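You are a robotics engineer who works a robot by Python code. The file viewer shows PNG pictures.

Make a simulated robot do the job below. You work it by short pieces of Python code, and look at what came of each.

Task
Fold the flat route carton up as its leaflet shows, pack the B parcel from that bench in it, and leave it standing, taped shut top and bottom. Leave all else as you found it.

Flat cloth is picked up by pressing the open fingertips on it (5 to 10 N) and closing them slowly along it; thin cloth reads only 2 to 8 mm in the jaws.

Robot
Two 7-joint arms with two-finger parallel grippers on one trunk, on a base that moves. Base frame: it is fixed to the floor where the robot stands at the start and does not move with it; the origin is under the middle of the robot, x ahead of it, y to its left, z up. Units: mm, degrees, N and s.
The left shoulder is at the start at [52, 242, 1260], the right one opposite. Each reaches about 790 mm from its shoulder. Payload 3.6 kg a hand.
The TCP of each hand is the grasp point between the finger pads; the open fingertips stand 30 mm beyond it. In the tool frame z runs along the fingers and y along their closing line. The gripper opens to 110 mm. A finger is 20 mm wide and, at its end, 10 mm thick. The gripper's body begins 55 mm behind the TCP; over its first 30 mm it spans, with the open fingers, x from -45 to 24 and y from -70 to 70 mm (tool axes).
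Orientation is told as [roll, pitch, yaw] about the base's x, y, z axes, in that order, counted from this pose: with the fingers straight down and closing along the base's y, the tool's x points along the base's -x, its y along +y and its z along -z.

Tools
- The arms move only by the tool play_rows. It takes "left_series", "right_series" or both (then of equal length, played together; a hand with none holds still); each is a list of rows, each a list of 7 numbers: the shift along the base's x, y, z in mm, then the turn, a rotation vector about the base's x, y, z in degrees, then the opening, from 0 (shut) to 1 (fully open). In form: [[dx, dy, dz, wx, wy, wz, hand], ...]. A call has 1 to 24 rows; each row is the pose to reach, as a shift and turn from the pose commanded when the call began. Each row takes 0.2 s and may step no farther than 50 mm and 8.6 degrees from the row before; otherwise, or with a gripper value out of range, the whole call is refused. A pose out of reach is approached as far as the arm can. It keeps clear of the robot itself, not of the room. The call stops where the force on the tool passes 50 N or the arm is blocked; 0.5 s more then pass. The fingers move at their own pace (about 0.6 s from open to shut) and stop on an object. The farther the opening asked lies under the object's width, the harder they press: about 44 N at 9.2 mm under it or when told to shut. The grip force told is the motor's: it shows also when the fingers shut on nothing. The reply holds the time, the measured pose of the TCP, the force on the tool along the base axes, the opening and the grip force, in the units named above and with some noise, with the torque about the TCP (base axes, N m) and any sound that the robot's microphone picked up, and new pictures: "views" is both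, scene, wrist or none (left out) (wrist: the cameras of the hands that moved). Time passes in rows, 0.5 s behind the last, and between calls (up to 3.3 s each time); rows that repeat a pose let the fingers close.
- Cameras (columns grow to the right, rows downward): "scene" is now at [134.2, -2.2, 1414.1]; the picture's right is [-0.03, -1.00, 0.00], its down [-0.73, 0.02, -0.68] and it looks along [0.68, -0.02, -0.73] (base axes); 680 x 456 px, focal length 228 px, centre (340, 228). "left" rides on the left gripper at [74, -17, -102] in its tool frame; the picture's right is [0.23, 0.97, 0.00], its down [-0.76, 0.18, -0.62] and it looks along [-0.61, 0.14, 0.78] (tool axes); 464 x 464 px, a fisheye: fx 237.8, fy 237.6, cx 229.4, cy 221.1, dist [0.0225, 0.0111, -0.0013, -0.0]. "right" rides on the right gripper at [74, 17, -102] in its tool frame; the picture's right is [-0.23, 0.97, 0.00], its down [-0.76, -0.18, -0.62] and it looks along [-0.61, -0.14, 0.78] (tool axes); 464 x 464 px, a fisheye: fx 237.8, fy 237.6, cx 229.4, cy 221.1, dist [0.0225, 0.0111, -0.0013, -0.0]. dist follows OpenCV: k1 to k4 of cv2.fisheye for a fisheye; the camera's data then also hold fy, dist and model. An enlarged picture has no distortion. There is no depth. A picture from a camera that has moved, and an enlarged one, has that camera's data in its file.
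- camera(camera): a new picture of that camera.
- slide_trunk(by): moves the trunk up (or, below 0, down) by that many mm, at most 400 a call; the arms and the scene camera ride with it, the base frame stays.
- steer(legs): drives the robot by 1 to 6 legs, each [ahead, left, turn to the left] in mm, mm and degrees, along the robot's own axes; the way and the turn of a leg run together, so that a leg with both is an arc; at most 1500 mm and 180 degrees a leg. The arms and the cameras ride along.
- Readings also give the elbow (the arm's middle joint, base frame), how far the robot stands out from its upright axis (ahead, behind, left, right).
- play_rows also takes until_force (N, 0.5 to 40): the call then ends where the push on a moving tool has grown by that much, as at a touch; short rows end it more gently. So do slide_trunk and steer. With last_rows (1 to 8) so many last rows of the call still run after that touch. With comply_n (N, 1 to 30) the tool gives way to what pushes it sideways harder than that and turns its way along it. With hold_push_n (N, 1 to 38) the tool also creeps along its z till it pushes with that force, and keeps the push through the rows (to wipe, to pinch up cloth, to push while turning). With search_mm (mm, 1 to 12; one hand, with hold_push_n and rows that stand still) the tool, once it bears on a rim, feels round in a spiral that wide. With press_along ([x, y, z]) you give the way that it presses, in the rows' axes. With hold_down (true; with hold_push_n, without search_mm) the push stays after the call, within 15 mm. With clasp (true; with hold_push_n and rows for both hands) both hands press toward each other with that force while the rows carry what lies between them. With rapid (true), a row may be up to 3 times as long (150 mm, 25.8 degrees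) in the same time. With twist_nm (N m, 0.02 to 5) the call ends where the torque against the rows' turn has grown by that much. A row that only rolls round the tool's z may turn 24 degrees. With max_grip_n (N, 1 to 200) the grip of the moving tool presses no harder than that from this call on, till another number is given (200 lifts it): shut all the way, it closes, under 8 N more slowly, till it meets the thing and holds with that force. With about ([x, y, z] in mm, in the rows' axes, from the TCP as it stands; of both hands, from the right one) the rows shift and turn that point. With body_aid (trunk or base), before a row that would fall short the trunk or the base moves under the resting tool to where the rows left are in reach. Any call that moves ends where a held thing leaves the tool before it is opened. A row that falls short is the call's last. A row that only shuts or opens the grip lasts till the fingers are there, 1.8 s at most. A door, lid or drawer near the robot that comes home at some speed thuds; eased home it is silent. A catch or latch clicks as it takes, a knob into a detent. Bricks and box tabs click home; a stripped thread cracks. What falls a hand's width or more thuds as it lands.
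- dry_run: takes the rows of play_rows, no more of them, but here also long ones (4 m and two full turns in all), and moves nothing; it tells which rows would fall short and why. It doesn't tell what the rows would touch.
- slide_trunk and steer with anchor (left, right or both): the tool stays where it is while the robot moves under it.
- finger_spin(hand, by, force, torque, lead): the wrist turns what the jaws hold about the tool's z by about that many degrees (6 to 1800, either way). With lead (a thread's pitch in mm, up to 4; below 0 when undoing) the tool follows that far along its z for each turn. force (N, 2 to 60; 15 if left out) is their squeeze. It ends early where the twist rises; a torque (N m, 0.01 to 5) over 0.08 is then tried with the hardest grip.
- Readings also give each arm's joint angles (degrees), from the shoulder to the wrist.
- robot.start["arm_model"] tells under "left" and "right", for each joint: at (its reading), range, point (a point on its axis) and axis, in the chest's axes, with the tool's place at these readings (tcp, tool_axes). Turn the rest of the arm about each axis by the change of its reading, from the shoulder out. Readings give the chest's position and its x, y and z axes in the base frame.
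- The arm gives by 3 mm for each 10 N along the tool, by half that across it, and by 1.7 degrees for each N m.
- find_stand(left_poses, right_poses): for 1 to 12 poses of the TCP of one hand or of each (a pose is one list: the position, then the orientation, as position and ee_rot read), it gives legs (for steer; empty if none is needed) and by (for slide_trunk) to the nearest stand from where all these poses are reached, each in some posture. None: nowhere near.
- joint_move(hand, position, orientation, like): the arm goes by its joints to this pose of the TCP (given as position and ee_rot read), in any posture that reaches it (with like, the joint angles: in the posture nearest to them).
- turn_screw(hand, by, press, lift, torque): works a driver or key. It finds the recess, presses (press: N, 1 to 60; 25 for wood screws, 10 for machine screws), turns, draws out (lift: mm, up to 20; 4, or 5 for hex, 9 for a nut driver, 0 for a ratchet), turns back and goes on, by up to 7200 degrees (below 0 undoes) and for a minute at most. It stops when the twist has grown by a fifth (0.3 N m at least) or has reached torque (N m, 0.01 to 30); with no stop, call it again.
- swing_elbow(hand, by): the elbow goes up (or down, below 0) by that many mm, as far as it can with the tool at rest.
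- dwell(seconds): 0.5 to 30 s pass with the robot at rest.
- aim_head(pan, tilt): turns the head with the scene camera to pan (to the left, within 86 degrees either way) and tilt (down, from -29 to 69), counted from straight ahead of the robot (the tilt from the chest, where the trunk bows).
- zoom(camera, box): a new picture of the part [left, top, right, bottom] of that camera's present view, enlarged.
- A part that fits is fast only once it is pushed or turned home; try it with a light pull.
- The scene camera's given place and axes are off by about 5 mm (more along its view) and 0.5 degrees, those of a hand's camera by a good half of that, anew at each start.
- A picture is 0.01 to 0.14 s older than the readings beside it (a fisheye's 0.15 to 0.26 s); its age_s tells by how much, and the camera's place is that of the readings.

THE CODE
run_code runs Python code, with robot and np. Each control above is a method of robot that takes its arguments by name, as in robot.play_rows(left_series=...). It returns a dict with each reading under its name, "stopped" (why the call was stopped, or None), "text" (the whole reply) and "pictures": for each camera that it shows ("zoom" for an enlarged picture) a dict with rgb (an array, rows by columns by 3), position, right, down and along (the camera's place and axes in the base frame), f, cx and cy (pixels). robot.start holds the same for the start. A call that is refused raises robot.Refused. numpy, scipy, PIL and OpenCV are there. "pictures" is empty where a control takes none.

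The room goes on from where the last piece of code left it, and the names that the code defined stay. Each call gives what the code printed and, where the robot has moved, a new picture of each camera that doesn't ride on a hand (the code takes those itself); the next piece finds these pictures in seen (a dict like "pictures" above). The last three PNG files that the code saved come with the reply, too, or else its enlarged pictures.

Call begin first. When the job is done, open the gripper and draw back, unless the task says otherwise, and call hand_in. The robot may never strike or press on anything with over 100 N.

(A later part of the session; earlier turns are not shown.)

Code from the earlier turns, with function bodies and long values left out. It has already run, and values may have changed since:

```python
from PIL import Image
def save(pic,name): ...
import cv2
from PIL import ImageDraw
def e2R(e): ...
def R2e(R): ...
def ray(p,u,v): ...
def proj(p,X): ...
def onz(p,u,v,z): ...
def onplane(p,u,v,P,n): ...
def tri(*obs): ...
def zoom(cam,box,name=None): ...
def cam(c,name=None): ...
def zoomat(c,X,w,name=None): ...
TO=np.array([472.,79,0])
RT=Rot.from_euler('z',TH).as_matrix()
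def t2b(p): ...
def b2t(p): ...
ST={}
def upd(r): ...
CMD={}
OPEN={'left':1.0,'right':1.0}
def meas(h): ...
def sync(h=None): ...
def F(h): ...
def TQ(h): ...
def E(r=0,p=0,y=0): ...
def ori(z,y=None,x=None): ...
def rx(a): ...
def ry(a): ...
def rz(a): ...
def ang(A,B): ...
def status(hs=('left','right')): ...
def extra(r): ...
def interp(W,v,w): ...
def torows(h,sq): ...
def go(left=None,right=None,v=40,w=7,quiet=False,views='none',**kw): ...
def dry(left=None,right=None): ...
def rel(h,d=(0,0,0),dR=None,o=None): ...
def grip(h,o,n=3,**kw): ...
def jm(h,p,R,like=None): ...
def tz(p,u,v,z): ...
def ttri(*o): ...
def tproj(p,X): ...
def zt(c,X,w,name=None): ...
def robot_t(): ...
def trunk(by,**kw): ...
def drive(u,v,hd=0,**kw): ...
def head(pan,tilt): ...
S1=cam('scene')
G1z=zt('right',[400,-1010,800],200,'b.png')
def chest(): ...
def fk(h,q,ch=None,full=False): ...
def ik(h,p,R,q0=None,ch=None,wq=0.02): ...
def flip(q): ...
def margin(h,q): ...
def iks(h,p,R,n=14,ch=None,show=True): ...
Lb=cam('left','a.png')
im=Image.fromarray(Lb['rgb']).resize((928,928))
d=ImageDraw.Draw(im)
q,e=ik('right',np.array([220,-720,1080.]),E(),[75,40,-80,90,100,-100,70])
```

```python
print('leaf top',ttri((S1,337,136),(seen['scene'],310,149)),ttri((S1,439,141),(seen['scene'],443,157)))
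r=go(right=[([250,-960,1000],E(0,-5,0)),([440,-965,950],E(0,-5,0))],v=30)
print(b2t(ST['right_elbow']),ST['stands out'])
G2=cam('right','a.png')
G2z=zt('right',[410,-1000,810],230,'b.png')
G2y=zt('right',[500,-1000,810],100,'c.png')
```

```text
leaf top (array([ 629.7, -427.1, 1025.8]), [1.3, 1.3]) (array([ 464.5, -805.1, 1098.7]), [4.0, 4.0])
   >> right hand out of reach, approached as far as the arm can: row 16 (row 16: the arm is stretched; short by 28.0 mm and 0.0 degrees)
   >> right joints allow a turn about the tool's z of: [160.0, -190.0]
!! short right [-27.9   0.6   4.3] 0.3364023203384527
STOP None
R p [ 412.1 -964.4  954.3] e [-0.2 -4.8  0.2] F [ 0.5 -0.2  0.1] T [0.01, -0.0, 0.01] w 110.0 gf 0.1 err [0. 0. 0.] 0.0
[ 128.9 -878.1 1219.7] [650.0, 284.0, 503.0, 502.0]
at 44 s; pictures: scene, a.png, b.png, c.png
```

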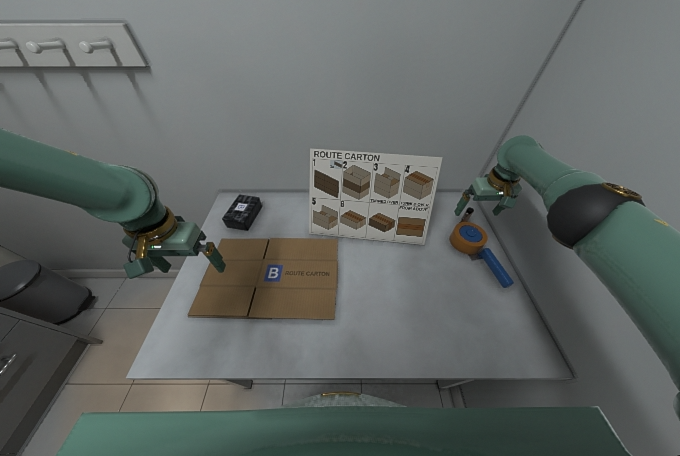

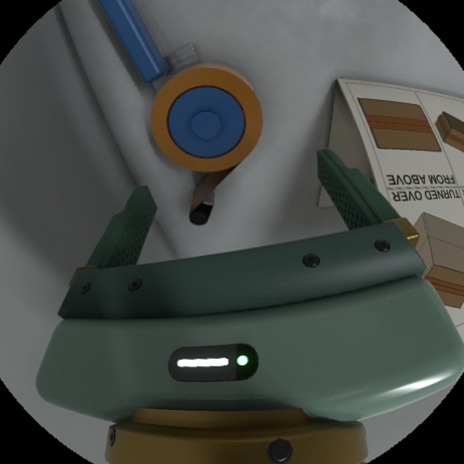

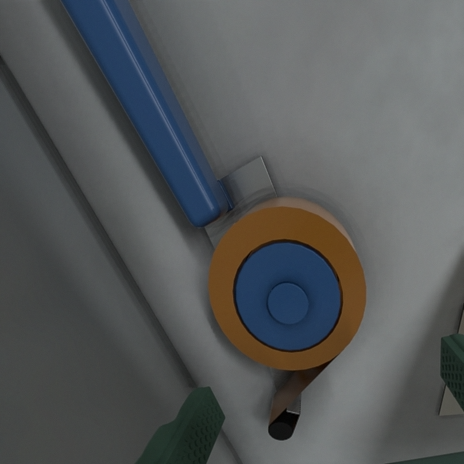

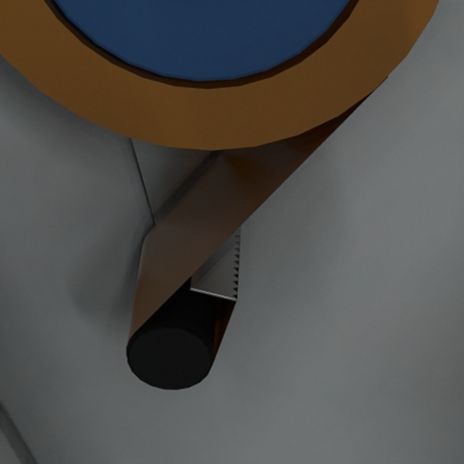

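```python
r=go(right=([330,-985,930],E(0,-5,0)),v=30)
G3=cam('right')
G3z=zt('right',[330,-1020,810],260,'a.png')
r=go(right=([410,-945,930],E(-10,-15,0)),v=30)
G4y=zt('right',[490,-1000,810],100,'b.png')
G4z=zt('right',[380,-1000,810],200,'c.png')
print(ttri((G1z,302,297),(G2z,287,303)),ttri((G1z,303,379),(G2z,281,430),(G2y,168,358)))
```

```text
>> right joints allow a turn about the tool's z of: [140.0, -200.0]
!! short right [-1.6  1.2  3.9] 0.29401388653741023
STOP None
R p [ 328.4 -983.8  933.9] e [-0.1 -5.2  0.2] F [-0.3  0.3  0.6] T [0.01, 0.01, 0.0] w 110.0 gf 0.1 err [0. 0. 0.] 0.0
   >> right joints allow a turn about the tool's z of: [130.0, -210.0]
R p [ 412.9 -946.9  929.4] e [ -9.9 -14.9  -0.4] F [ 0.5 -0.4  0.6] T [-0.01, 0.02, 0.03] w 110.0 gf 0.0 err [ 2.9 -1.9 -0.6] 0.4
(array([ 404.2, -983.4,  832.4]), [0.2, 0.2]) (array([  518.5, -1025.2,   832.2]), [0.1, 0.7, 0.7])
at 46 s; pictures: scene, a.png, b.png, c.png
```

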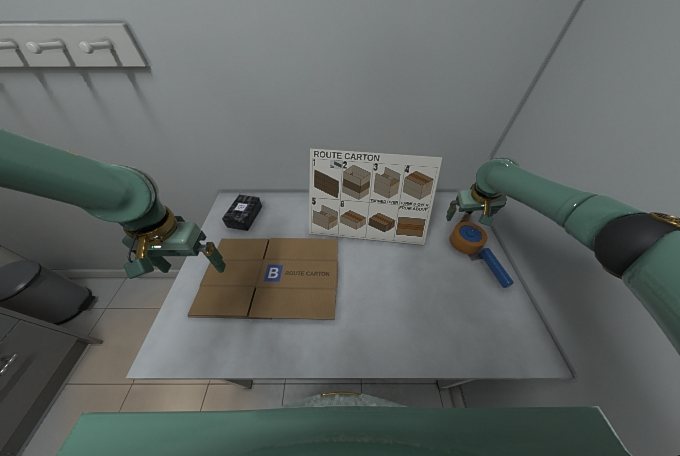

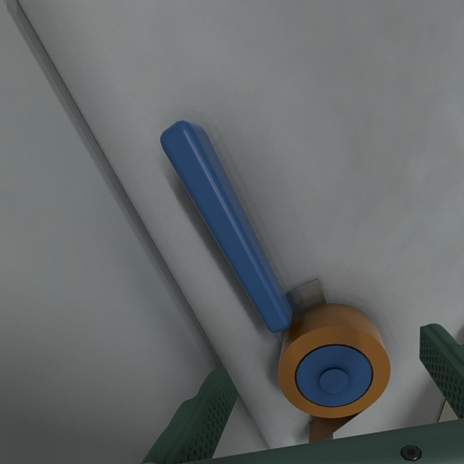

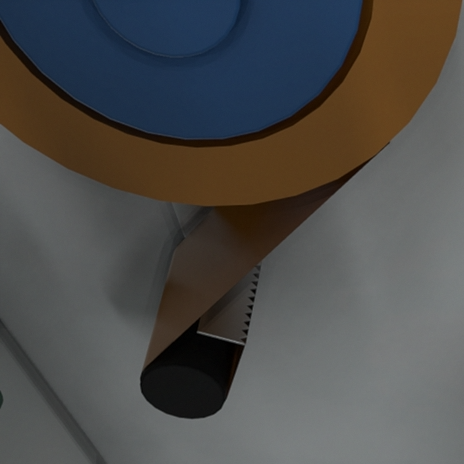

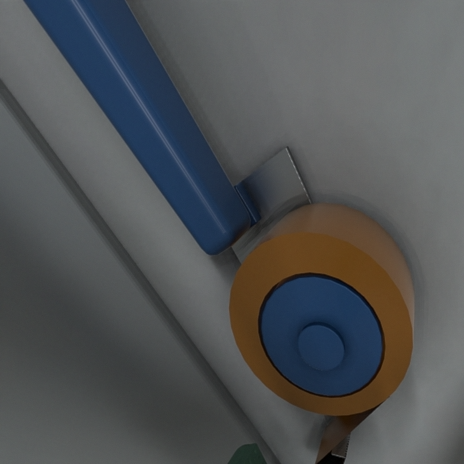

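```python
def projN(p,X):
    d=X-np.array(p['position']);x,y,z=d@p['right'],d@p['down'],d@p['along']
    if p.get('model')=='fisheye':
        r=np.hypot(x,y)+1e-9;th=np.arctan2(r,z);k=p['dist'];td=th*(1+k[0]*th**2+k[1]*th**4+k[2]*th**6+k[3]*th**8)
        return p['cx']+p['f']*td*x/r,p['cy']+p['fy']*td*y/r
    z=np.where(z>1,z,1e-3)
    return p['cx']+p['f']*x/z,p['cy']+p['f']*y/z
def ortho(p,u0,u1,v0,v1,z,s=3,name=None,step=20,gain=1.0):
    # image: up=+u, left=+v
    H=int((u1-u0)*s);W=int((v1-v0)*s)
    U,V=np.meshgrid(u1-np.arange(H)/s,v1-np.arange(W)/s,indexing='ij')
    X=np.stack([U,V,np.full_like(U,z)],-1)@RT.T+TO
    a,b=projN(p,X)
    im=cv2.remap(p['rgb'],a.astype('f'),b.astype('f'),cv2.INTER_CUBIC)
    im=Image.fromarray(np.clip(im*gain,0,255).astype('uint8'));d=ImageDraw.Draw(im,'RGBA')
    for u in range(int(np.ceil(u0/step))*step,int(u1)+1,step):
        d.line([(0,(u1-u)*s),(W,(u1-u)*s)],fill=(0,255,255,60));d.text((2,(u1-u)*s),str(u),fill=(255,255,0))
    for v in range(int(np.ceil(v0/step))*step,int(v1)+1,step):
        d.line([((v1-v)*s,0),((v1-v)*s,H)],fill=(0,255,255,60));d.text(((v1-v)*s+1,2),str(v),fill=(255,255,0))
    if name: im.save(name)
    return im
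print('roller',ttri((G1z,303,379),(G2z,281,430),(G2y,168,358),(G4y,183,392)))
print('blade tip',ttri((G2y,237,300),(G4y,245,344)),'root',ttri((G2y,191,290),(G4y,198,333)))
print('hub',ttri((G1z,302,297),(G2z,287,303),(G3z,332,381),(G4z,321,348)))
print('plate corner',ttri((G1z,271,175),(G2z,262,156),(G3z,317,279),(G4z,287,147)))
ortho(G2z,300,540,-1080,-920,832,3.5,'a.png',gain=1.5)
ortho(G3z,180,440,-1100,-920,820,3.5,'b.png',gain=1.5)
ortho(G2y,440,540,-1060,-960,832,7,'c.png',step=10,gain=2)
```

```text
roller (array([  519.7, -1025.5,   831.1]), [0.4, 0.7, 0.7, 0.6])
blade tip (array([  506.7, -1002.2,   827.8]), [0.0, 0.0]) root (array([  500.3, -1013.4,   827.9]), [0.1, 0.1])
hub (array([ 406.3, -984.4,  828. ]), [1.5, 0.7, 1.8, 1.1])
plate corner (array([ 327.9, -981.1,  775.3]), [1.9, 0.5, 3.2, 1.5])
at 46 s; pictures: a.png, b.png, c.png
```

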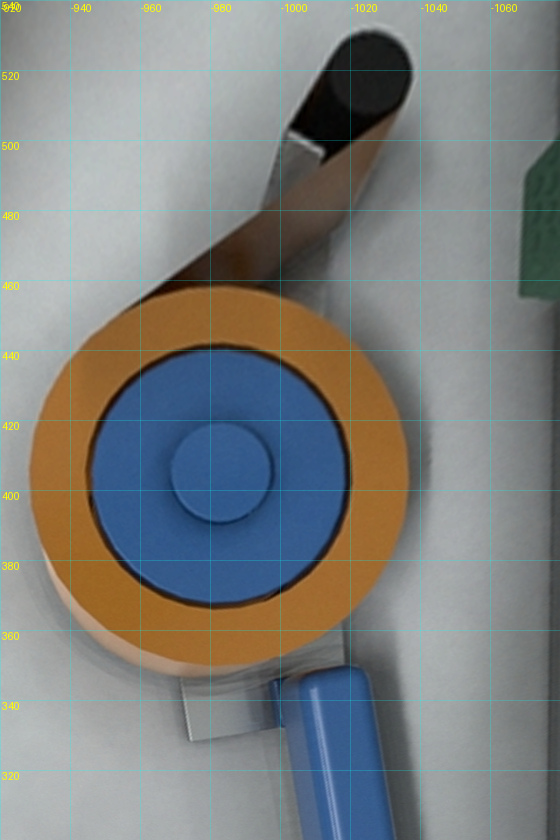

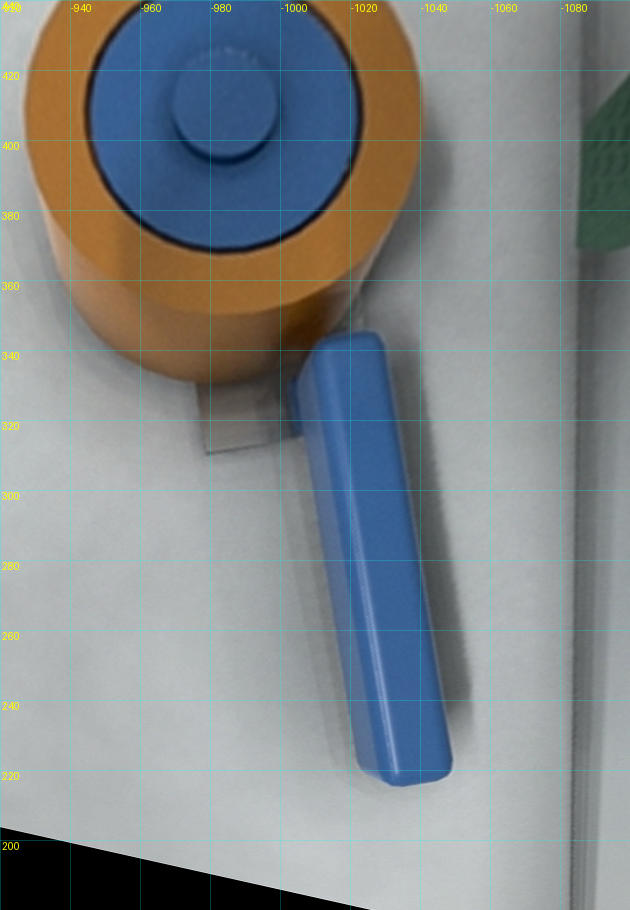

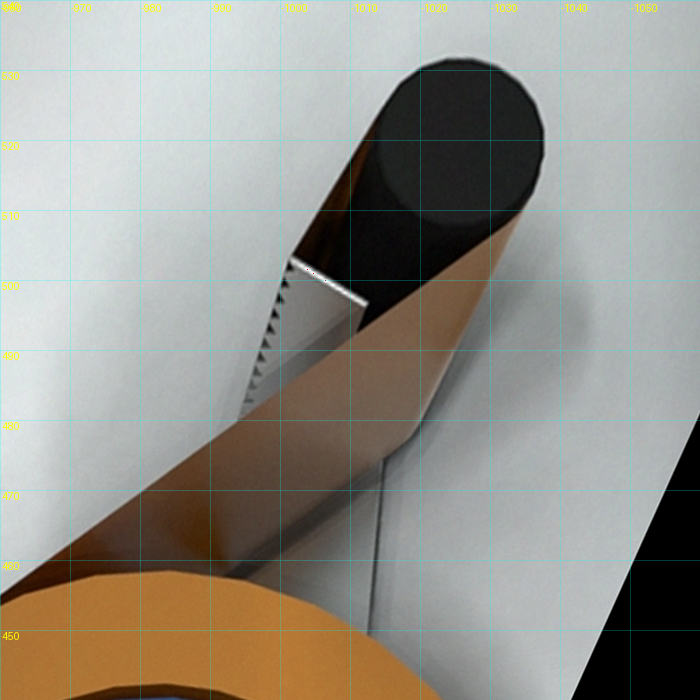

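```python
r=go(right=[([250,-900,1000],E()),([180,-680,1000],E())])
drive(-260,-400)
print(ST['right_joint angles'],ST['left_joint angles'])
r=go(left=([120,-60,1000],E()))
r=go(right=([110,-350,900],E(0,-35,0)))
print(ST['right_joint angles'])
C1=cam('right','a.png')
C1z=zt('right',[140,-310,785],130,'b.png')
C1y=zt('right',[140,-480,785],130,'c.png')
```

```text
>> right joints allow a turn about the tool's z of: [60.0, -290.0]
R p [ 181.1 -681.7 1001.2] e [ 0.1  0.2 -0.4] F [ 0.  -0.4  0.6] T [0.02, -0.0, -0.01] w 110.0 gf 0.0 err [ 1.1 -1.7  1.2] 0.5
robot (array([-264.6, -398.4]), np.float64(0.3000000000000007)) None
[79.3, 40.6, -93.9, 116.7, 105.1, -100.0, 108.7] [-40.6, 142.5, 9.8, 120.9, 117.9, -40.9, 58.6]
   >> left joints allow a turn about the tool's z of: [240.0, -120.0]
L p [ 120.   -59.5 1001.3] e [ 0.1  0.2 -0.3] F [-0.  -0.1 -0.1] T [-0.02, -0.01, 0.0] w 109.9 gf 0.1 err [-0.   0.5  1.3] 0.4
   >> right joints allow a turn about the tool's z of: [80.0, -330.0]
R p [ 110.  -349.1  899.9] e [ -0.5 -34.7   0.1] F [ 0.1 -1.1  0.6] T [-0.02, -0.03, 0.04] w 110.0 gf 0.0 err [-0.   0.9 -0.1] 0.5
[62.5, 2.3, -107.4, 98.2, 57.0, -108.2, 142.9]
at 54 s; pictures: scene, a.png, b.png, c.png
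```

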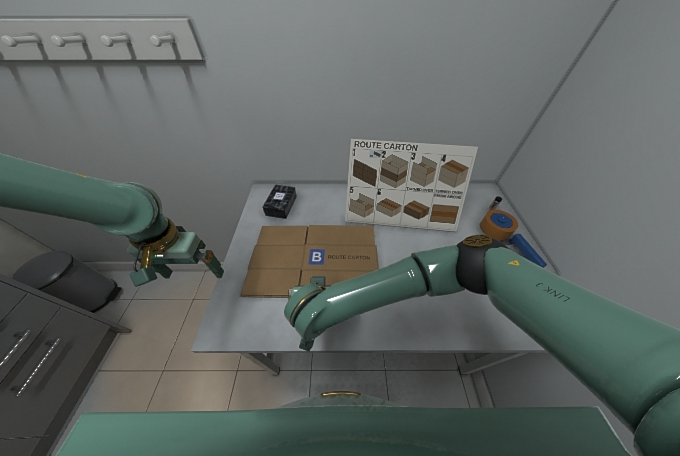

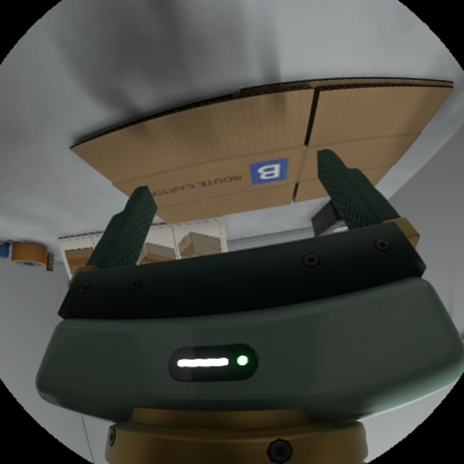

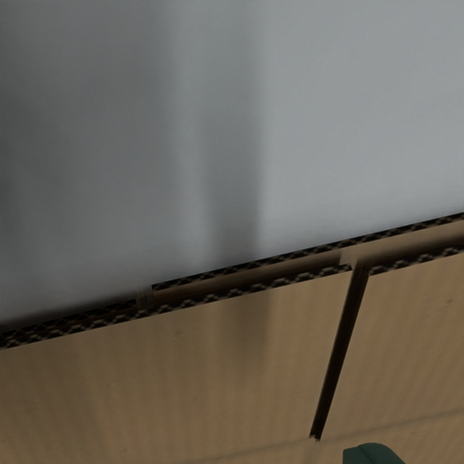

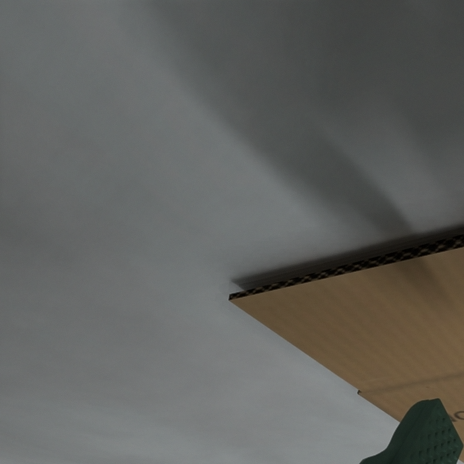

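```python
def rect(p,O,ex,ey,x0,x1,y0,y1,s=3,name=None,step=20,gain=1.0):
    H=int((y1-y0)*s);W=int((x1-x0)*s)
    Y,X=np.meshgrid(y1-np.arange(H)/s,x0+np.arange(W)/s,indexing='ij')
    P=np.array(O,float)+X[...,None]*np.array(ex,float)+Y[...,None]*np.array(ey,float)
    a,b=projN(p,P@RT.T+TO)
    im=cv2.remap(p['rgb'],a.astype('f'),b.astype('f'),cv2.INTER_CUBIC)
    im=Image.fromarray(np.clip(im*gain,0,255).astype('uint8'));d=ImageDraw.Draw(im,'RGBA')
    for y in range(int(np.ceil(y0/step))*step,int(y1)+1,step):
        d.line([(0,(y1-y)*s),(W,(y1-y)*s)],fill=(0,255,255,60));d.text((2,(y1-y)*s),str(y),fill=(255,255,0))
    for x in range(int(np.ceil(x0/step))*step,int(x1)+1,step):
        d.line([((x-x0)*s,0),((x-x0)*s,H)],fill=(0,255,255,60));d.text(((x-x0)*s+1,2),str(x),fill=(255,255,0))
    if name: im.save(name)
    return im
r=go(right=([60,-330,850],E(0,-50,0)))
C2=cam('right')
C2z=zt('right',[140,-310,785],130)
C2y=zt('right',[140,-470,785],130)
C2x=zt('right',[140,-150,785],130)
ims=[rect(p,[143,0,0],[0,-1,0],[0,0,1],a,a+180,760,810,5,step=10,gain=1.6) for p,a in((C2x,70),(C2z,220),(C2y,370))]
Image.fromarray(np.vstack([np.array(i) for i in ims])).save('a.png')
save(C2z,'b.png');save(C2y,'c.png')
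print(ST['left_joint angles'],b2t(ST['left_elbow']))
```

```text
>> right joints allow a turn about the tool's z of: [70.0, -350.0]
R p [  61.  -330.2  851.4] e [  0.3 -49.7  -0.3] F [ 0.9 -0.  -1. ] T [-0.03, -0.02, -0.03] w 110.0 gf 0.1 err [ 1.  -0.2  1.4] 0.4
[-48.6, 135.6, 13.9, 116.5, 110.3, -44.1, 60.7] [ -19.3   55.8 1418.3]
at 55 s; pictures: scene, a.png, b.png, c.png
```

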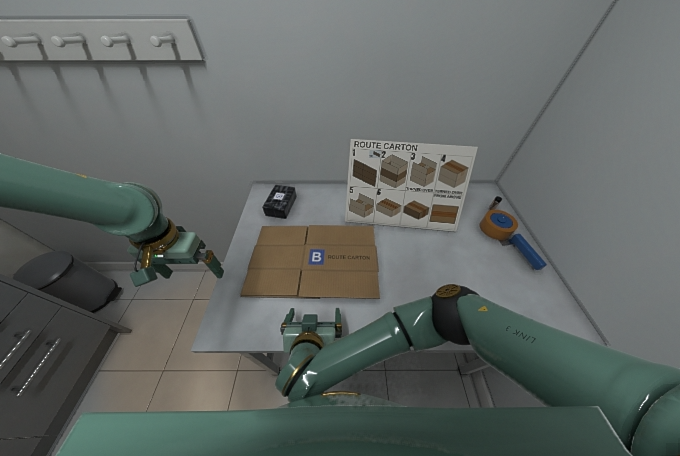

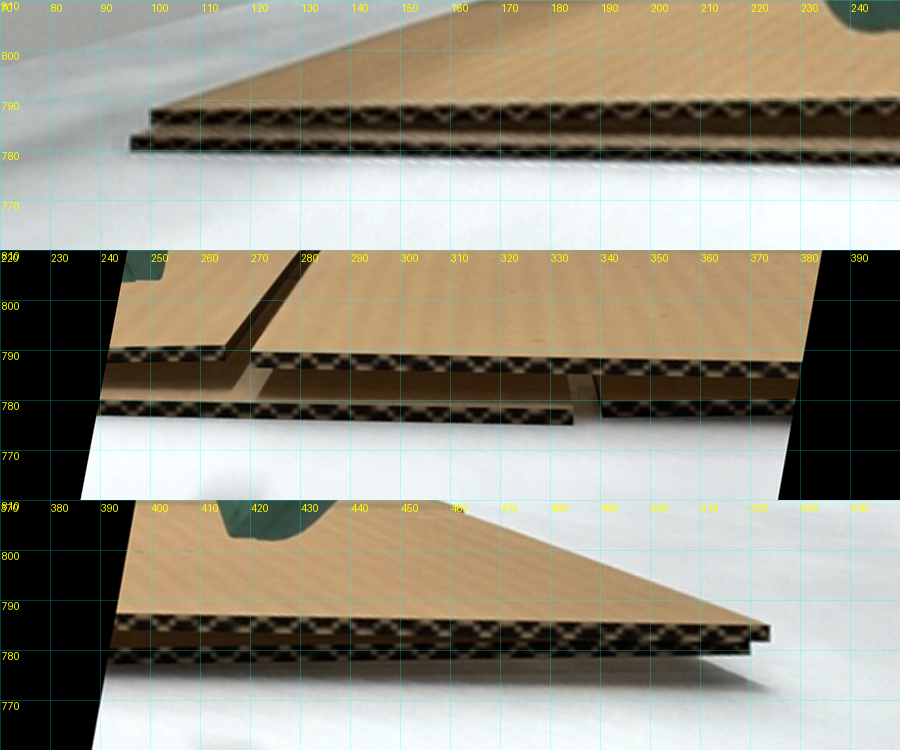

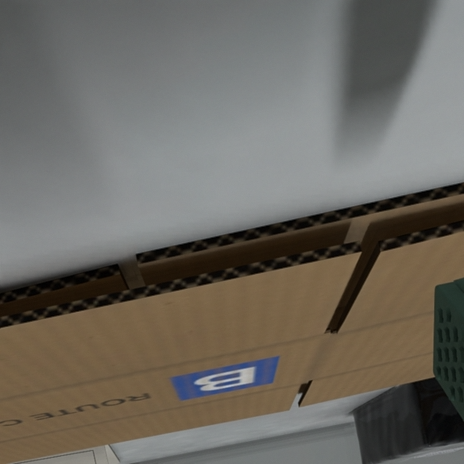

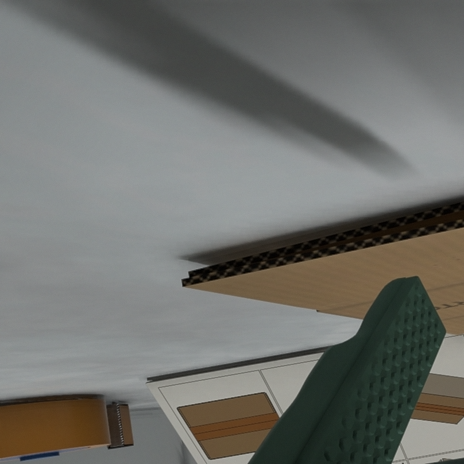

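```python
r=go(right=[([90,-400,950],E(0,-30,0)),([280,-600,900],E(),0)])
r=go(left=([200,-60,1020],E(),0))
q,e=ik('left',np.array([200,-60,1020.]),E(),[60,40,-75,95,100,-105,80]);print(q,e)
jm('left',[200,-60,1020],E(),like=q)
```

```text
>> right joints allow a turn about the tool's z of: [100.0, -230.0]
R p [ 279.5 -601.7  901.4] e [0.1 0.1 0.3] F [ 0.  -0.4  0.5] T [-0.02, -0.01, 0.01] w 0.1 gf 34.2 err [-0.5 -1.7  1.4] 0.3
   >> left joints allow a turn about the tool's z of: [230.0, -130.0]
L p [ 200.3  -60.7 1022.7] e [0.1 0.1 0.1] F [-0.7  0.2 -0.6] T [0.02, -0.03, 0.04] w 0.0 gf 30.0 err [ 0.3 -0.7  2.7] 0.2
[  66.    57.9  -68.5   98.5  110.5 -109.    72.9] 0.0027924876244850537
L p [ 200.   -59.6 1019.2] e [ 0.1 -0.2 -0.1] F [-0.1 -0.8  0.6] T [0.02, -0.01, -0.03] w 0.0 gf 29.6 err [0. 0. 0.] 0.0
[65.2, 57.6, -68.2, 98.2, 109.6, -108.5, 72.3]
at 63 s; pictures: scene
```

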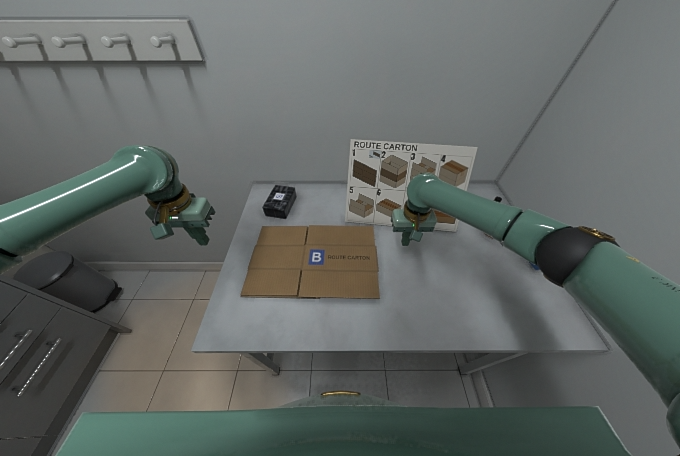

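```python
trunk(-60)
r=go(left=([285,-45,835],E()),right=([285,-590,835],E()))
for h in ['left','right']:
    r=go(**{h:rel(h,[0,0,-40])},v=3,until_force=3)
    r=go(**{h:[(None,None,None)]*3})
    r=go(**{h:rel(h,[0,0,15])})
print(ST['left_joint angles'],ST['right_joint angles'])
```

```text
chest [-222.  -397.2 1239.7] [-354.0, 409.0]
   >> left joints allow a turn about the tool's z of: [210.0, -120.0]
   >> right joints allow a turn about the tool's z of: [100.0, -240.0]
L p [286.4 -44.9 831.8] e [ 0.   0.1 -0.1] F [ 0.7 -0.3 -0.4] T [-0.02, -0.02, -0.03] w 0.0 gf 30.0 err [ 1.4  0.1 -3.2] 0.1
R p [ 283.9 -590.7  836.8] e [ 0.1 -0.2 -0.3] F [ 0.2  0.6 -0.1] T [-0.01, -0.02, 0.0] w 0.1 gf 34.2 err [-1.1 -0.7  1.8] 0.4
   >> left joints allow a turn about the tool's z of: [210.0, -130.0]
   >> stopped in row 11 (left hand): the force on the tool changed by as much as was asked; the commanded pose now lies on the row's line, as far along as the tool got
STOP stopped in row 11 (left hand): the force on the tool changed by as much as was asked; the commanded pose now lies on the row's line, as far along as the tool got
L p [284.2 -45.5 810.4] e [-0.  -0.1 -0.1] F [ 0.3  0.3 -0.2] T [0.02, -0.0, -0.01] w 0.0 gf 29.3 err [0. 0. 0.] 0.0
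   >> left joints allow a turn about the tool's z of: [210.0, -130.0]
L p [284.6 -44.5 808.9] e [-0.  -0.1 -0.1] F [-0.9 -0.4  0.1] T [0.0, 0.01, 0.02] w 0.0 gf 29.7 err [ 0.4  1.  -1.5] 0.0
   >> left joints allow a turn about the tool's z of: [210.0, -120.0]
L p [284.9 -47.1 825. ] e [ 0.  -0.2 -0.1] F [ 1.  -0.6 -0.2] T [-0.0, -0.02, 0.02] w 0.0 gf 29.5 err [ 0.7 -1.6 -0.4] 0.1
   >> right joints allow a turn about the tool's z of: [110.0, -230.0]
   >> stopped in row 11 (right hand): the force on the tool changed by as much as was asked; the commanded pose now lies on the row's line, as far along as the tool got
STOP stopped in row 11 (right hand): the force on the tool changed by as much as was asked; the commanded pose now lies on the row's line, as far along as the tool got
R p [ 284.9 -592.7  810.5] e [ 0.1 -0.2 -0.3] F [1.2 0.8 1.5] T [0.03, -0.02, 0.04] w 0.1 gf 34.3 err [0. 0. 0.] 0.0
   >> right joints allow a turn about the tool's z of: [110.0, -230.0]
R p [ 284.9 -592.7  810.5] e [ 0.2 -0.2 -0.3] F [-0.6  1.2  0.8] T [0.03, -0.05, -0.01] w 0.1 gf 34.1 err [0. 0. 0.] 0.1
   >> right joints allow a turn about the tool's z of: [100.0, -240.0]
R p [ 284.  -589.8  823.7] e [ 0.1 -0.2 -0.3] F [-0.3  0.1  0.1] T [0.04, -0.01, -0.01] w 0.1 gf 33.8 err [-0.8  2.8 -1.8] 0.0
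[61.2, 39.1, -69.1, 60.7, 94.2, -89.5, 45.7] [58.7, 23.9, -65.5, 65.8, 86.4, -98.7, 67.4]
at 73 s; pictures: scene
```

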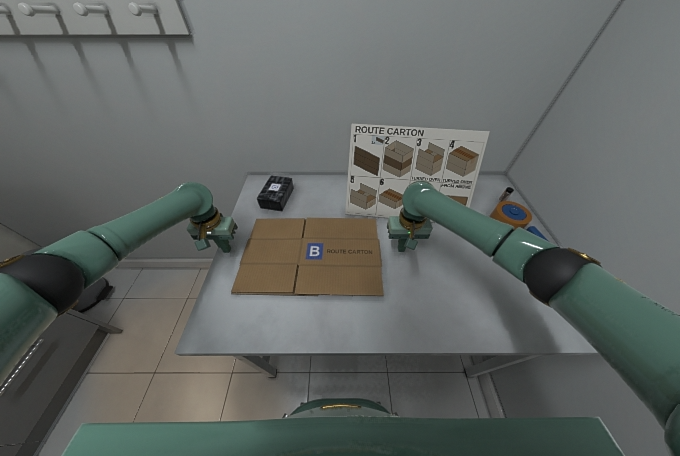

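```python
ZT=779.5
_extra=extra
def extra(r):
    keys=('t:','left_','right_','trunk travel','robot x','stands out','chest ','head pan','left joints allow','right joints allow','stopped in row')
    for l in r['text'].split('\n'):
        if l.strip() and not l.startswith(keys): print('   >>',l)
def wpic(h,name=None,s=1.0):
    p=cam(h)
    if name: Image.fromarray(p['rgb'][::-1,::-1]).resize((int(464*s),)*2,Image.LANCZOS).save(name)
    return p
def both(name='w.png'):
    a=cam('left');b=cam('right')
    Image.fromarray(np.hstack([a['rgb'][::-1,::-1],b['rgb'][::-1,::-1]])).save(name);return a,b
def hold(n=3,hs=('left','right'),**kw): return go(**{h:[(None,None,None)]*n for h in hs},**kw)
RL=E(0,0,-91);RR=E(0,0,89)
r=go(left=[([285,-60,850],None,0.45),([285,-60,850],RL,0.45),([285,-72,825],RL,0.45)],right=[([282,-570,850],None,0.45),([282,-570,850],RR,0.45),([281,-548,825],RR,0.45)])
hold()
print(ST['left_joint angles'],ST['right_joint angles'])
a,b=both()
zt('scene',[285,-310,790],220,'a.png')
```

```text
L p [286.8 -73.  822.8] e [ -0.1  -0.3 -90.8] F [ 0.1 -0.4  0.3] T [0.04, -0.01, 0.0] w 49.8 gf 0.0 err [ 1.8 -1.  -2.2] 0.4
R p [ 280.  -547.5  825.2] e [ 0.  -0.5 88.8] F [-0.2  0.1  0.2] T [0.0, 0.02, -0.01] w 49.5 gf 0.0 err [-1.   0.5  0.2] 0.5
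L p [287.1 -72.8 822.6] e [ -0.   -0.3 -90.8] F [-0.3 -0.4 -0.2] T [0.02, 0.03, 0.01] w 49.8 gf 0.1 err [ 2.1 -0.8 -2.4] 0.4
R p [ 279.2 -547.   825.2] e [ 0.  -0.5 88.8] F [ 0.3  0.4 -0.3] T [-0.02, -0.04, 0.02] w 49.5 gf 0.0 err [-1.8  1.   0.2] 0.5
[59.5, 36.1, -65.7, 61.6, 91.7, -92.4, -41.3] [59.1, 19.1, -66.5, 64.9, 85.9, -100.1, -17.3]
at 78 s; pictures: scene, w.png, a.png
```

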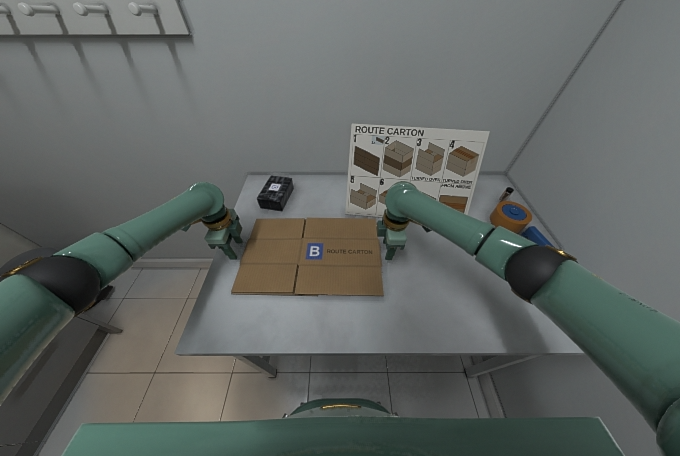

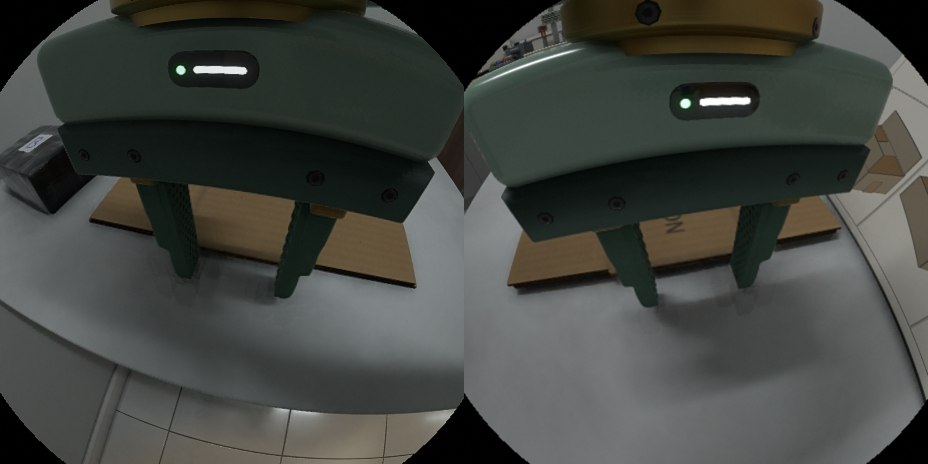

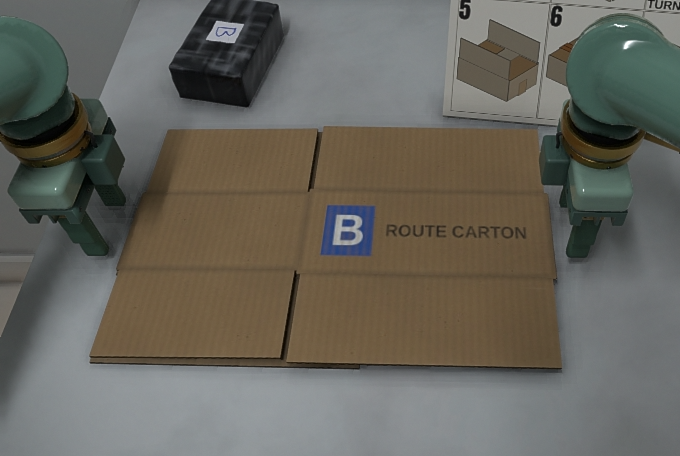

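```python
r=go(left=([285,-76,815],RL),right=([281,-545,815],RR),v=10)
r=go(left=rel('left',[0,0,-10]),v=2,until_force=2)
r=go(right=rel('right',[0,0,-10]),v=2,until_force=2)
r=go(right=rel('right',[0,0,1.0]))
hold()
r=go(right=rel('right',[0,30,0]),v=2,until_force=6)
hold()
a,b=both()
zt('scene',[285,-310,790],220,'a.png')
```

```text
L p [288.7 -77.  813.6] e [ -0.1  -0.3 -90.7] F [-0.  -0.1  0.4] T [0.0, 0.0, 0.0] w 49.8 gf 0.1 err [ 3.7 -1.  -1.4] 0.4
R p [ 281.1 -542.   815.4] e [ 0.  -0.5 88.8] F [-0.3  0.3  0.2] T [0.01, -0.0, -0.02] w 49.5 gf 0.1 err [0.1 3.  0.4] 0.5
STOP stopped in row 3 (left hand): the force on the tool changed by as much as was asked; the commanded pose now lies on the row's line, as far along as the tool got
L p [287.  -76.6 809.3] e [ -0.   -0.3 -90.8] F [ 0.2 -0.1 -0.3] T [-0.0, 0.04, 0.0] w 49.9 gf 0.3 err [0. 0. 0.] 0.0
STOP stopped in row 4 (right hand): the force on the tool changed by as much as was asked; the commanded pose now lies on the row's line, as far along as the tool got
R p [ 281.2 -543.   810.4] e [-0.1 -0.3 88.7] F [-0.8  0.   0.8] T [0.01, 0.01, 0.04] w 49.6 gf 0.0 err [0. 0. 0.] 0.0
R p [ 281.1 -543.   810.4] e [-0.1 -0.3 88.7] F [-0.4 -0.2 -0.4] T [0.02, -0.03, 0.0] w 49.5 gf 0.1 err [-0.1 -0.1 -1. ] 0.0
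L p [286.8 -76.4 809.3] e [  0.   -0.3 -90.7] F [0.6 0.8 0.8] T [0.01, -0.06, 0.01] w 49.8 gf 0.0 err [-0.2  0.2  0. ] 0.1
R p [ 281.5 -542.9  810.9] e [ 0.  -0.4 88.8] F [-1.3 -0.4 -0.4] T [-0.01, -0.02, 0.01] w 49.5 gf 0.0 err [ 0.3  0.1 -0.5] 0.2
STOP stopped in row 12 (right hand): the force on the tool changed by as much as was asked; the commanded pose now lies on the row's line, as far along as the tool got
R p [ 280.6 -525.3  811.4] e [ 0.  -0.1 88.6] F [ 0.1 -1.6 -0.6] T [-0.01, -0.01, -0.01] w 49.5 gf 0.0 err [0. 0. 0.] 0.0
L p [286.5 -75.8 810.5] e [  0.    0.1 -91. ] F [-0.5  1.2  2. ] T [0.04, -0.01, -0.02] w 49.7 gf 0.0 err [-0.5  0.8  1.2] 0.4
R p [ 279.6 -525.4  811.4] e [ 0.  -0.5 88.7] F [-0.2  0.   0.5] T [-0.01, 0.0, 0.01] w 49.5 gf 0.1 err [-1.  -0.1  0. ] 0.4
at 86 s; pictures: scene, w.png, a.png
```

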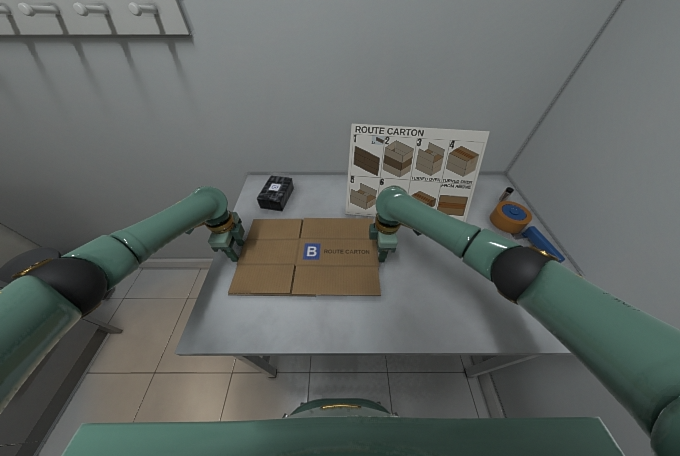

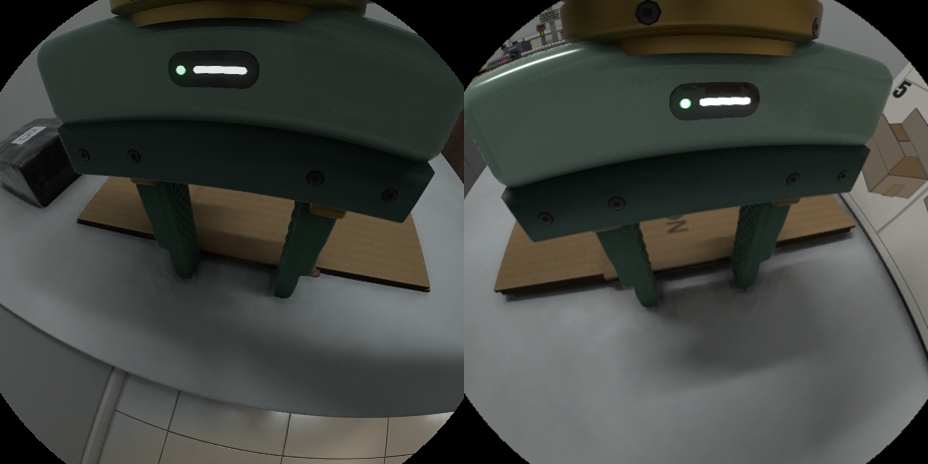

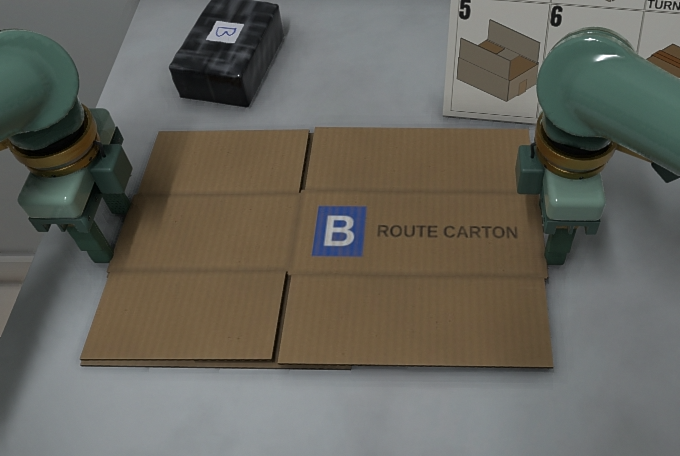

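```python
r=go(right=rel('right',[0,3,0]),v=1.5)
hold()
r=go(right=rel('right',[0,1.5,8]),v=3)
hold()
a,b=both()
zt('scene',[285,-310,790],220,'a.png')
```

```text
R p [ 279.2 -525.6  810.1] e [ 0.  -0.3 88.6] F [ 0.4 -4.7  0. ] T [-0.12, 0.05, 0.0] w 49.5 gf 0.1 err [-1.5 -3.3 -1.3] 0.2
L p [286.6 -75.6 810.6] e [ -0.1   0.2 -91.2] F [-1.3  3.   1.1] T [0.08, -0.05, -0.13] w 49.8 gf 0.1 err [-0.4  1.1  1.3] 0.6
R p [ 279.1 -525.4  810. ] e [ 0.  -0.2 88.6] F [ 0.  -4.4  0.3] T [-0.11, 0.03, 0.03] w 49.5 gf 0.4 err [-1.5 -3.1 -1.4] 0.1
R p [ 281.8 -524.5  817.4] e [ 0.   0.  88.7] F [ 0.2 -6.3 -0.2] T [-0.17, -0.01, 0.08] w 49.5 gf 0.0 err [ 1.1 -3.6 -2. ] 0.1
L p [285.9 -75.5 809.2] e [  0.    0.4 -91.2] F [-0.7  4.9  1.5] T [0.09, -0.09, -0.13] w 49.8 gf 0.0 err [-1.1  1.1 -0.1] 0.8
R p [ 281.8 -524.4  817.4] e [ 0.   0.  88.7] F [-0.2 -6.3 -0.6] T [-0.18, 0.01, 0.07] w 49.5 gf 0.4 err [ 1.1 -3.5 -2. ] 0.1
at 89 s; pictures: scene, w.png, a.png
```

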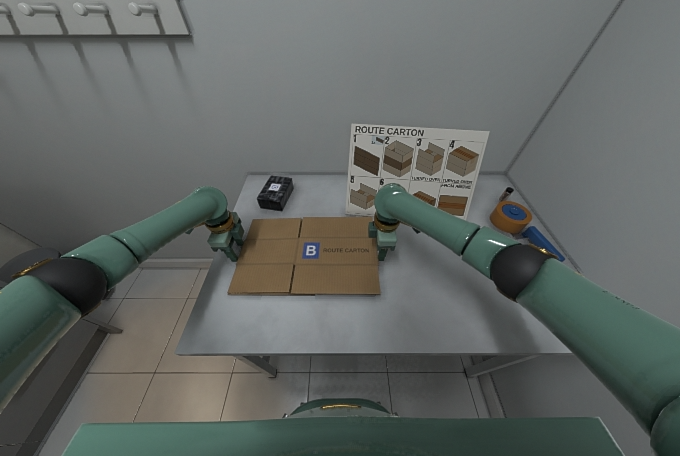

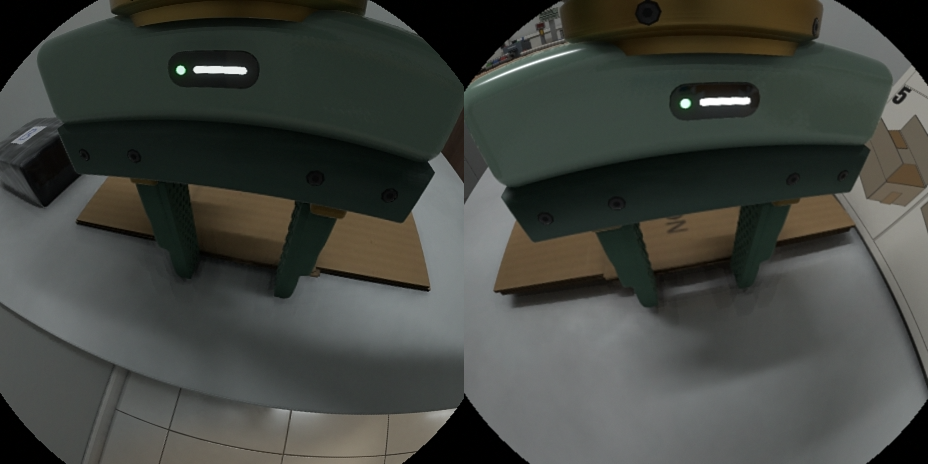

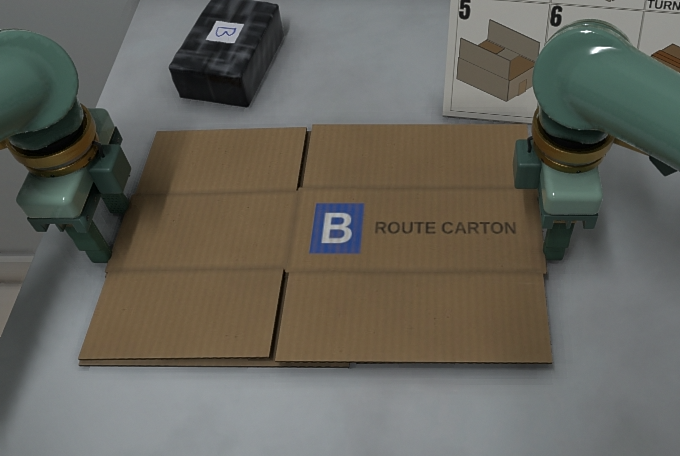

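```python
for d in [[0,2.5,10],[0,3,10],[0,4,10],[0,4,10]]:
    r=go(right=rel('right',d),v=4)
    if r['bad'] or np.linalg.norm(F('right'))>22: break
hold()
a,b=both()
zt('scene',[285,-310,790],220,'a.png')
```

```text
!! short right [-0.8 -6.  -1.2] 0.14142134726243205
STOP None
R p [ 279.9 -524.3  828.2] e [ 0.   0.  88.7] F [ 0.5 -4.6  0. ] T [-0.11, -0.04, 0.07] w 49.5 gf 0.1 err [0. 0. 0.] 0.0
L p [285.8 -75.2 809.2] e [ -0.1   0.4 -91. ] F [0.  5.4 2. ] T [0.13, -0.03, -0.11] w 49.8 gf 0.1 err [-1.1  1.5 -0.1] 0.7
R p [ 279.8 -524.4  828.3] e [ 0.   0.  88.7] F [ 0.2 -5.2  0.1] T [-0.11, -0.02, 0.06] w 49.5 gf 0.2 err [-0.  -0.1  0.1] 0.0
at 91 s; pictures: scene, w.png, a.png
```

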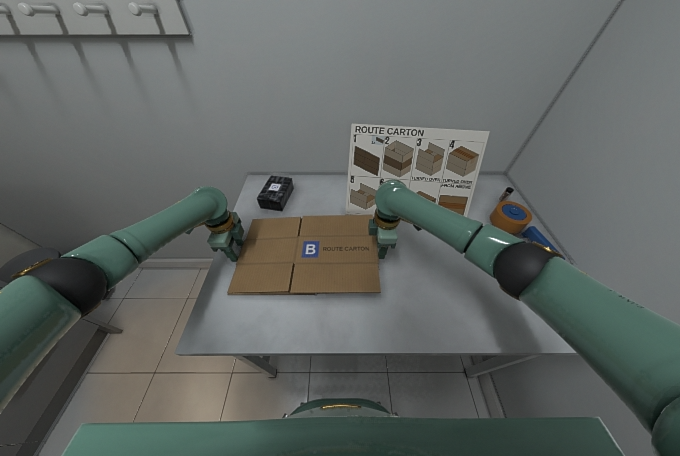

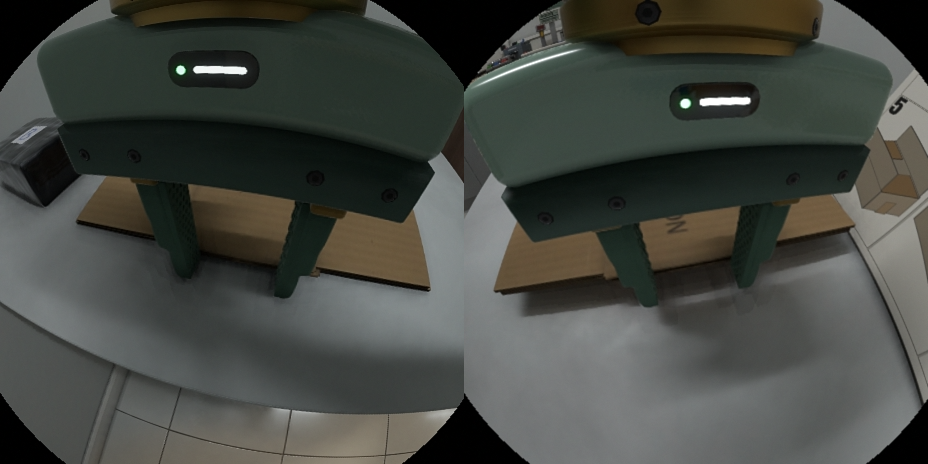

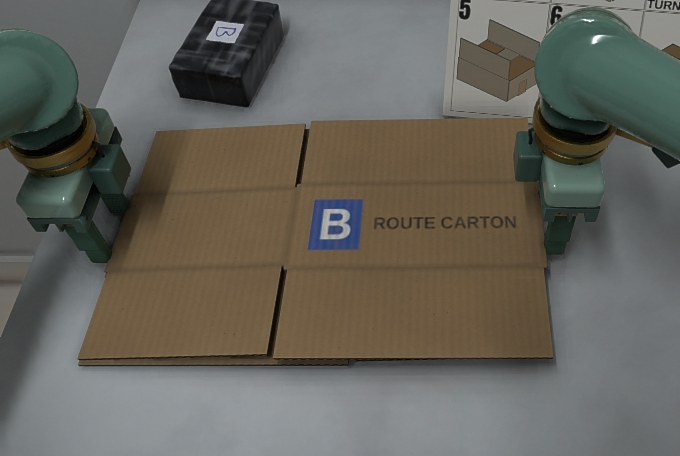

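```python
import inspect
def go(left=None,right=None,v=40,w=7,quiet=False,views='none',**kw):
    W={h:(x if isinstance(x,list) else [x]) for h,x in (('left',left),('right',right)) if x is not None}
    seq=interp(W,v,w);n=len(next(iter(seq.values())))
    for i in range(0,n,24):
        args={h+'_series':torows(h,seq[h][i:i+24]) for h in seq}
        r=upd(robot.play_rows(**args,views=views,**kw));extra(r)
        bad=r['stopped'] is not None
        for h in seq:
            p,R,o=seq[h][i:i+24][-1];OPEN[h]=o
            if bad or 'hold_push_n' in kw or 'comply_n' in kw: sync(h)
            else:
                CMD[h]=[p,R]
                pm,Rm=meas(h)
                if 'out of reach' in r['text'] and h+' hand out of reach' in r['text'] or np.linalg.norm(pm-p)>9+0.5*np.linalg.norm(F(h)) or ang(R,Rm)>3+2*np.linalg.norm(TQ(h)):
                    print('!! short',h,pm-p,ang(R,Rm));sync(h);bad=True
        if bad:
            print('STOP',(r['stopped'] or '')[:110]);break
    if not quiet: status(tuple(seq))
    r['bad']=bad
    return r
def arcp(t): 
    t=np.radians(t);return [281,-524.4+178*(np.cos(np.radians(7.5))-np.cos(t)),805+178*np.sin(t)]
for t in [12,16,20,25,30,37,45]:
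    r=go(right=(arcp(t),RR),v=5)
    if r['bad'] or np.linalg.norm(F('right'))>20: break
hold()
a,b=both()
zt('scene',[285,-310,830],260,'a.png')
```

```text
R p [ 282.3 -521.4  840.8] e [-0.   0.2 89.1] F [ 0.5 -6.2 -0.4] T [-0.19, 0.04, -0.04] w 49.5 gf 0.6 err [ 1.3  0.6 -1.2] 0.2
R p [ 281.7 -517.6  853.7] e [-0.   0.2 89.1] F [-0.2 -7.3 -0.4] T [-0.16, 0.07, -0.05] w 49.5 gf 0.1 err [ 0.7  1.4 -0.4] 0.2
R p [ 281.1 -514.5  868. ] e [-0.   0.3 89.1] F [ 0.7 -7.   0.4] T [-0.19, 0.07, -0.06] w 49.5 gf 0.1 err [0.1 0.7 2.1] 0.3
R p [ 282.4 -508.9  882.4] e [-0.   0.3 89.1] F [-0.2 -8.   0.9] T [-0.19, 0.03, -0.07] w 49.5 gf 0.2 err [1.4 0.3 2.2] 0.3
R p [ 282.1 -500.2  896.9] e [-0.1  0.3 88.9] F [  0.4 -10.    3.7] T [-0.23, 0.01, -0.07] w 49.5 gf 0.2 err [1.1 1.9 2.9] 0.3
R p [ 282.2 -488.8  914.6] e [-0.1  0.3 88.9] F [  0.5 -10.3   4.9] T [-0.22, -0.05, -0.03] w 49.5 gf 0.2 err [1.2 1.3 2.5] 0.3
R p [ 282.3 -470.1  933.4] e [-0.1  0.1 89.1] F [ 0.1 -5.8  2.8] T [-0.07, -0.03, -0.06] w 49.5 gf 0.2 err [1.3 3.7 2.5] 0.2
L p [287.9 -72.4 810.3] e [  0.    0.5 -90.9] F [-0.4  7.5  1.8] T [0.17, -0.08, -0.08] w 49.7 gf 0.0 err [1.  4.2 1. ] 0.8
R p [ 282.3 -469.7  933.9] e [-0.1  0.1 89.1] F [-0.9 -5.7  3. ] T [-0.09, -0.05, -0.04] w 49.5 gf 0.0 err [1.3 4.1 3. ] 0.2
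at 99 s; pictures: scene, w.png, a.png
```

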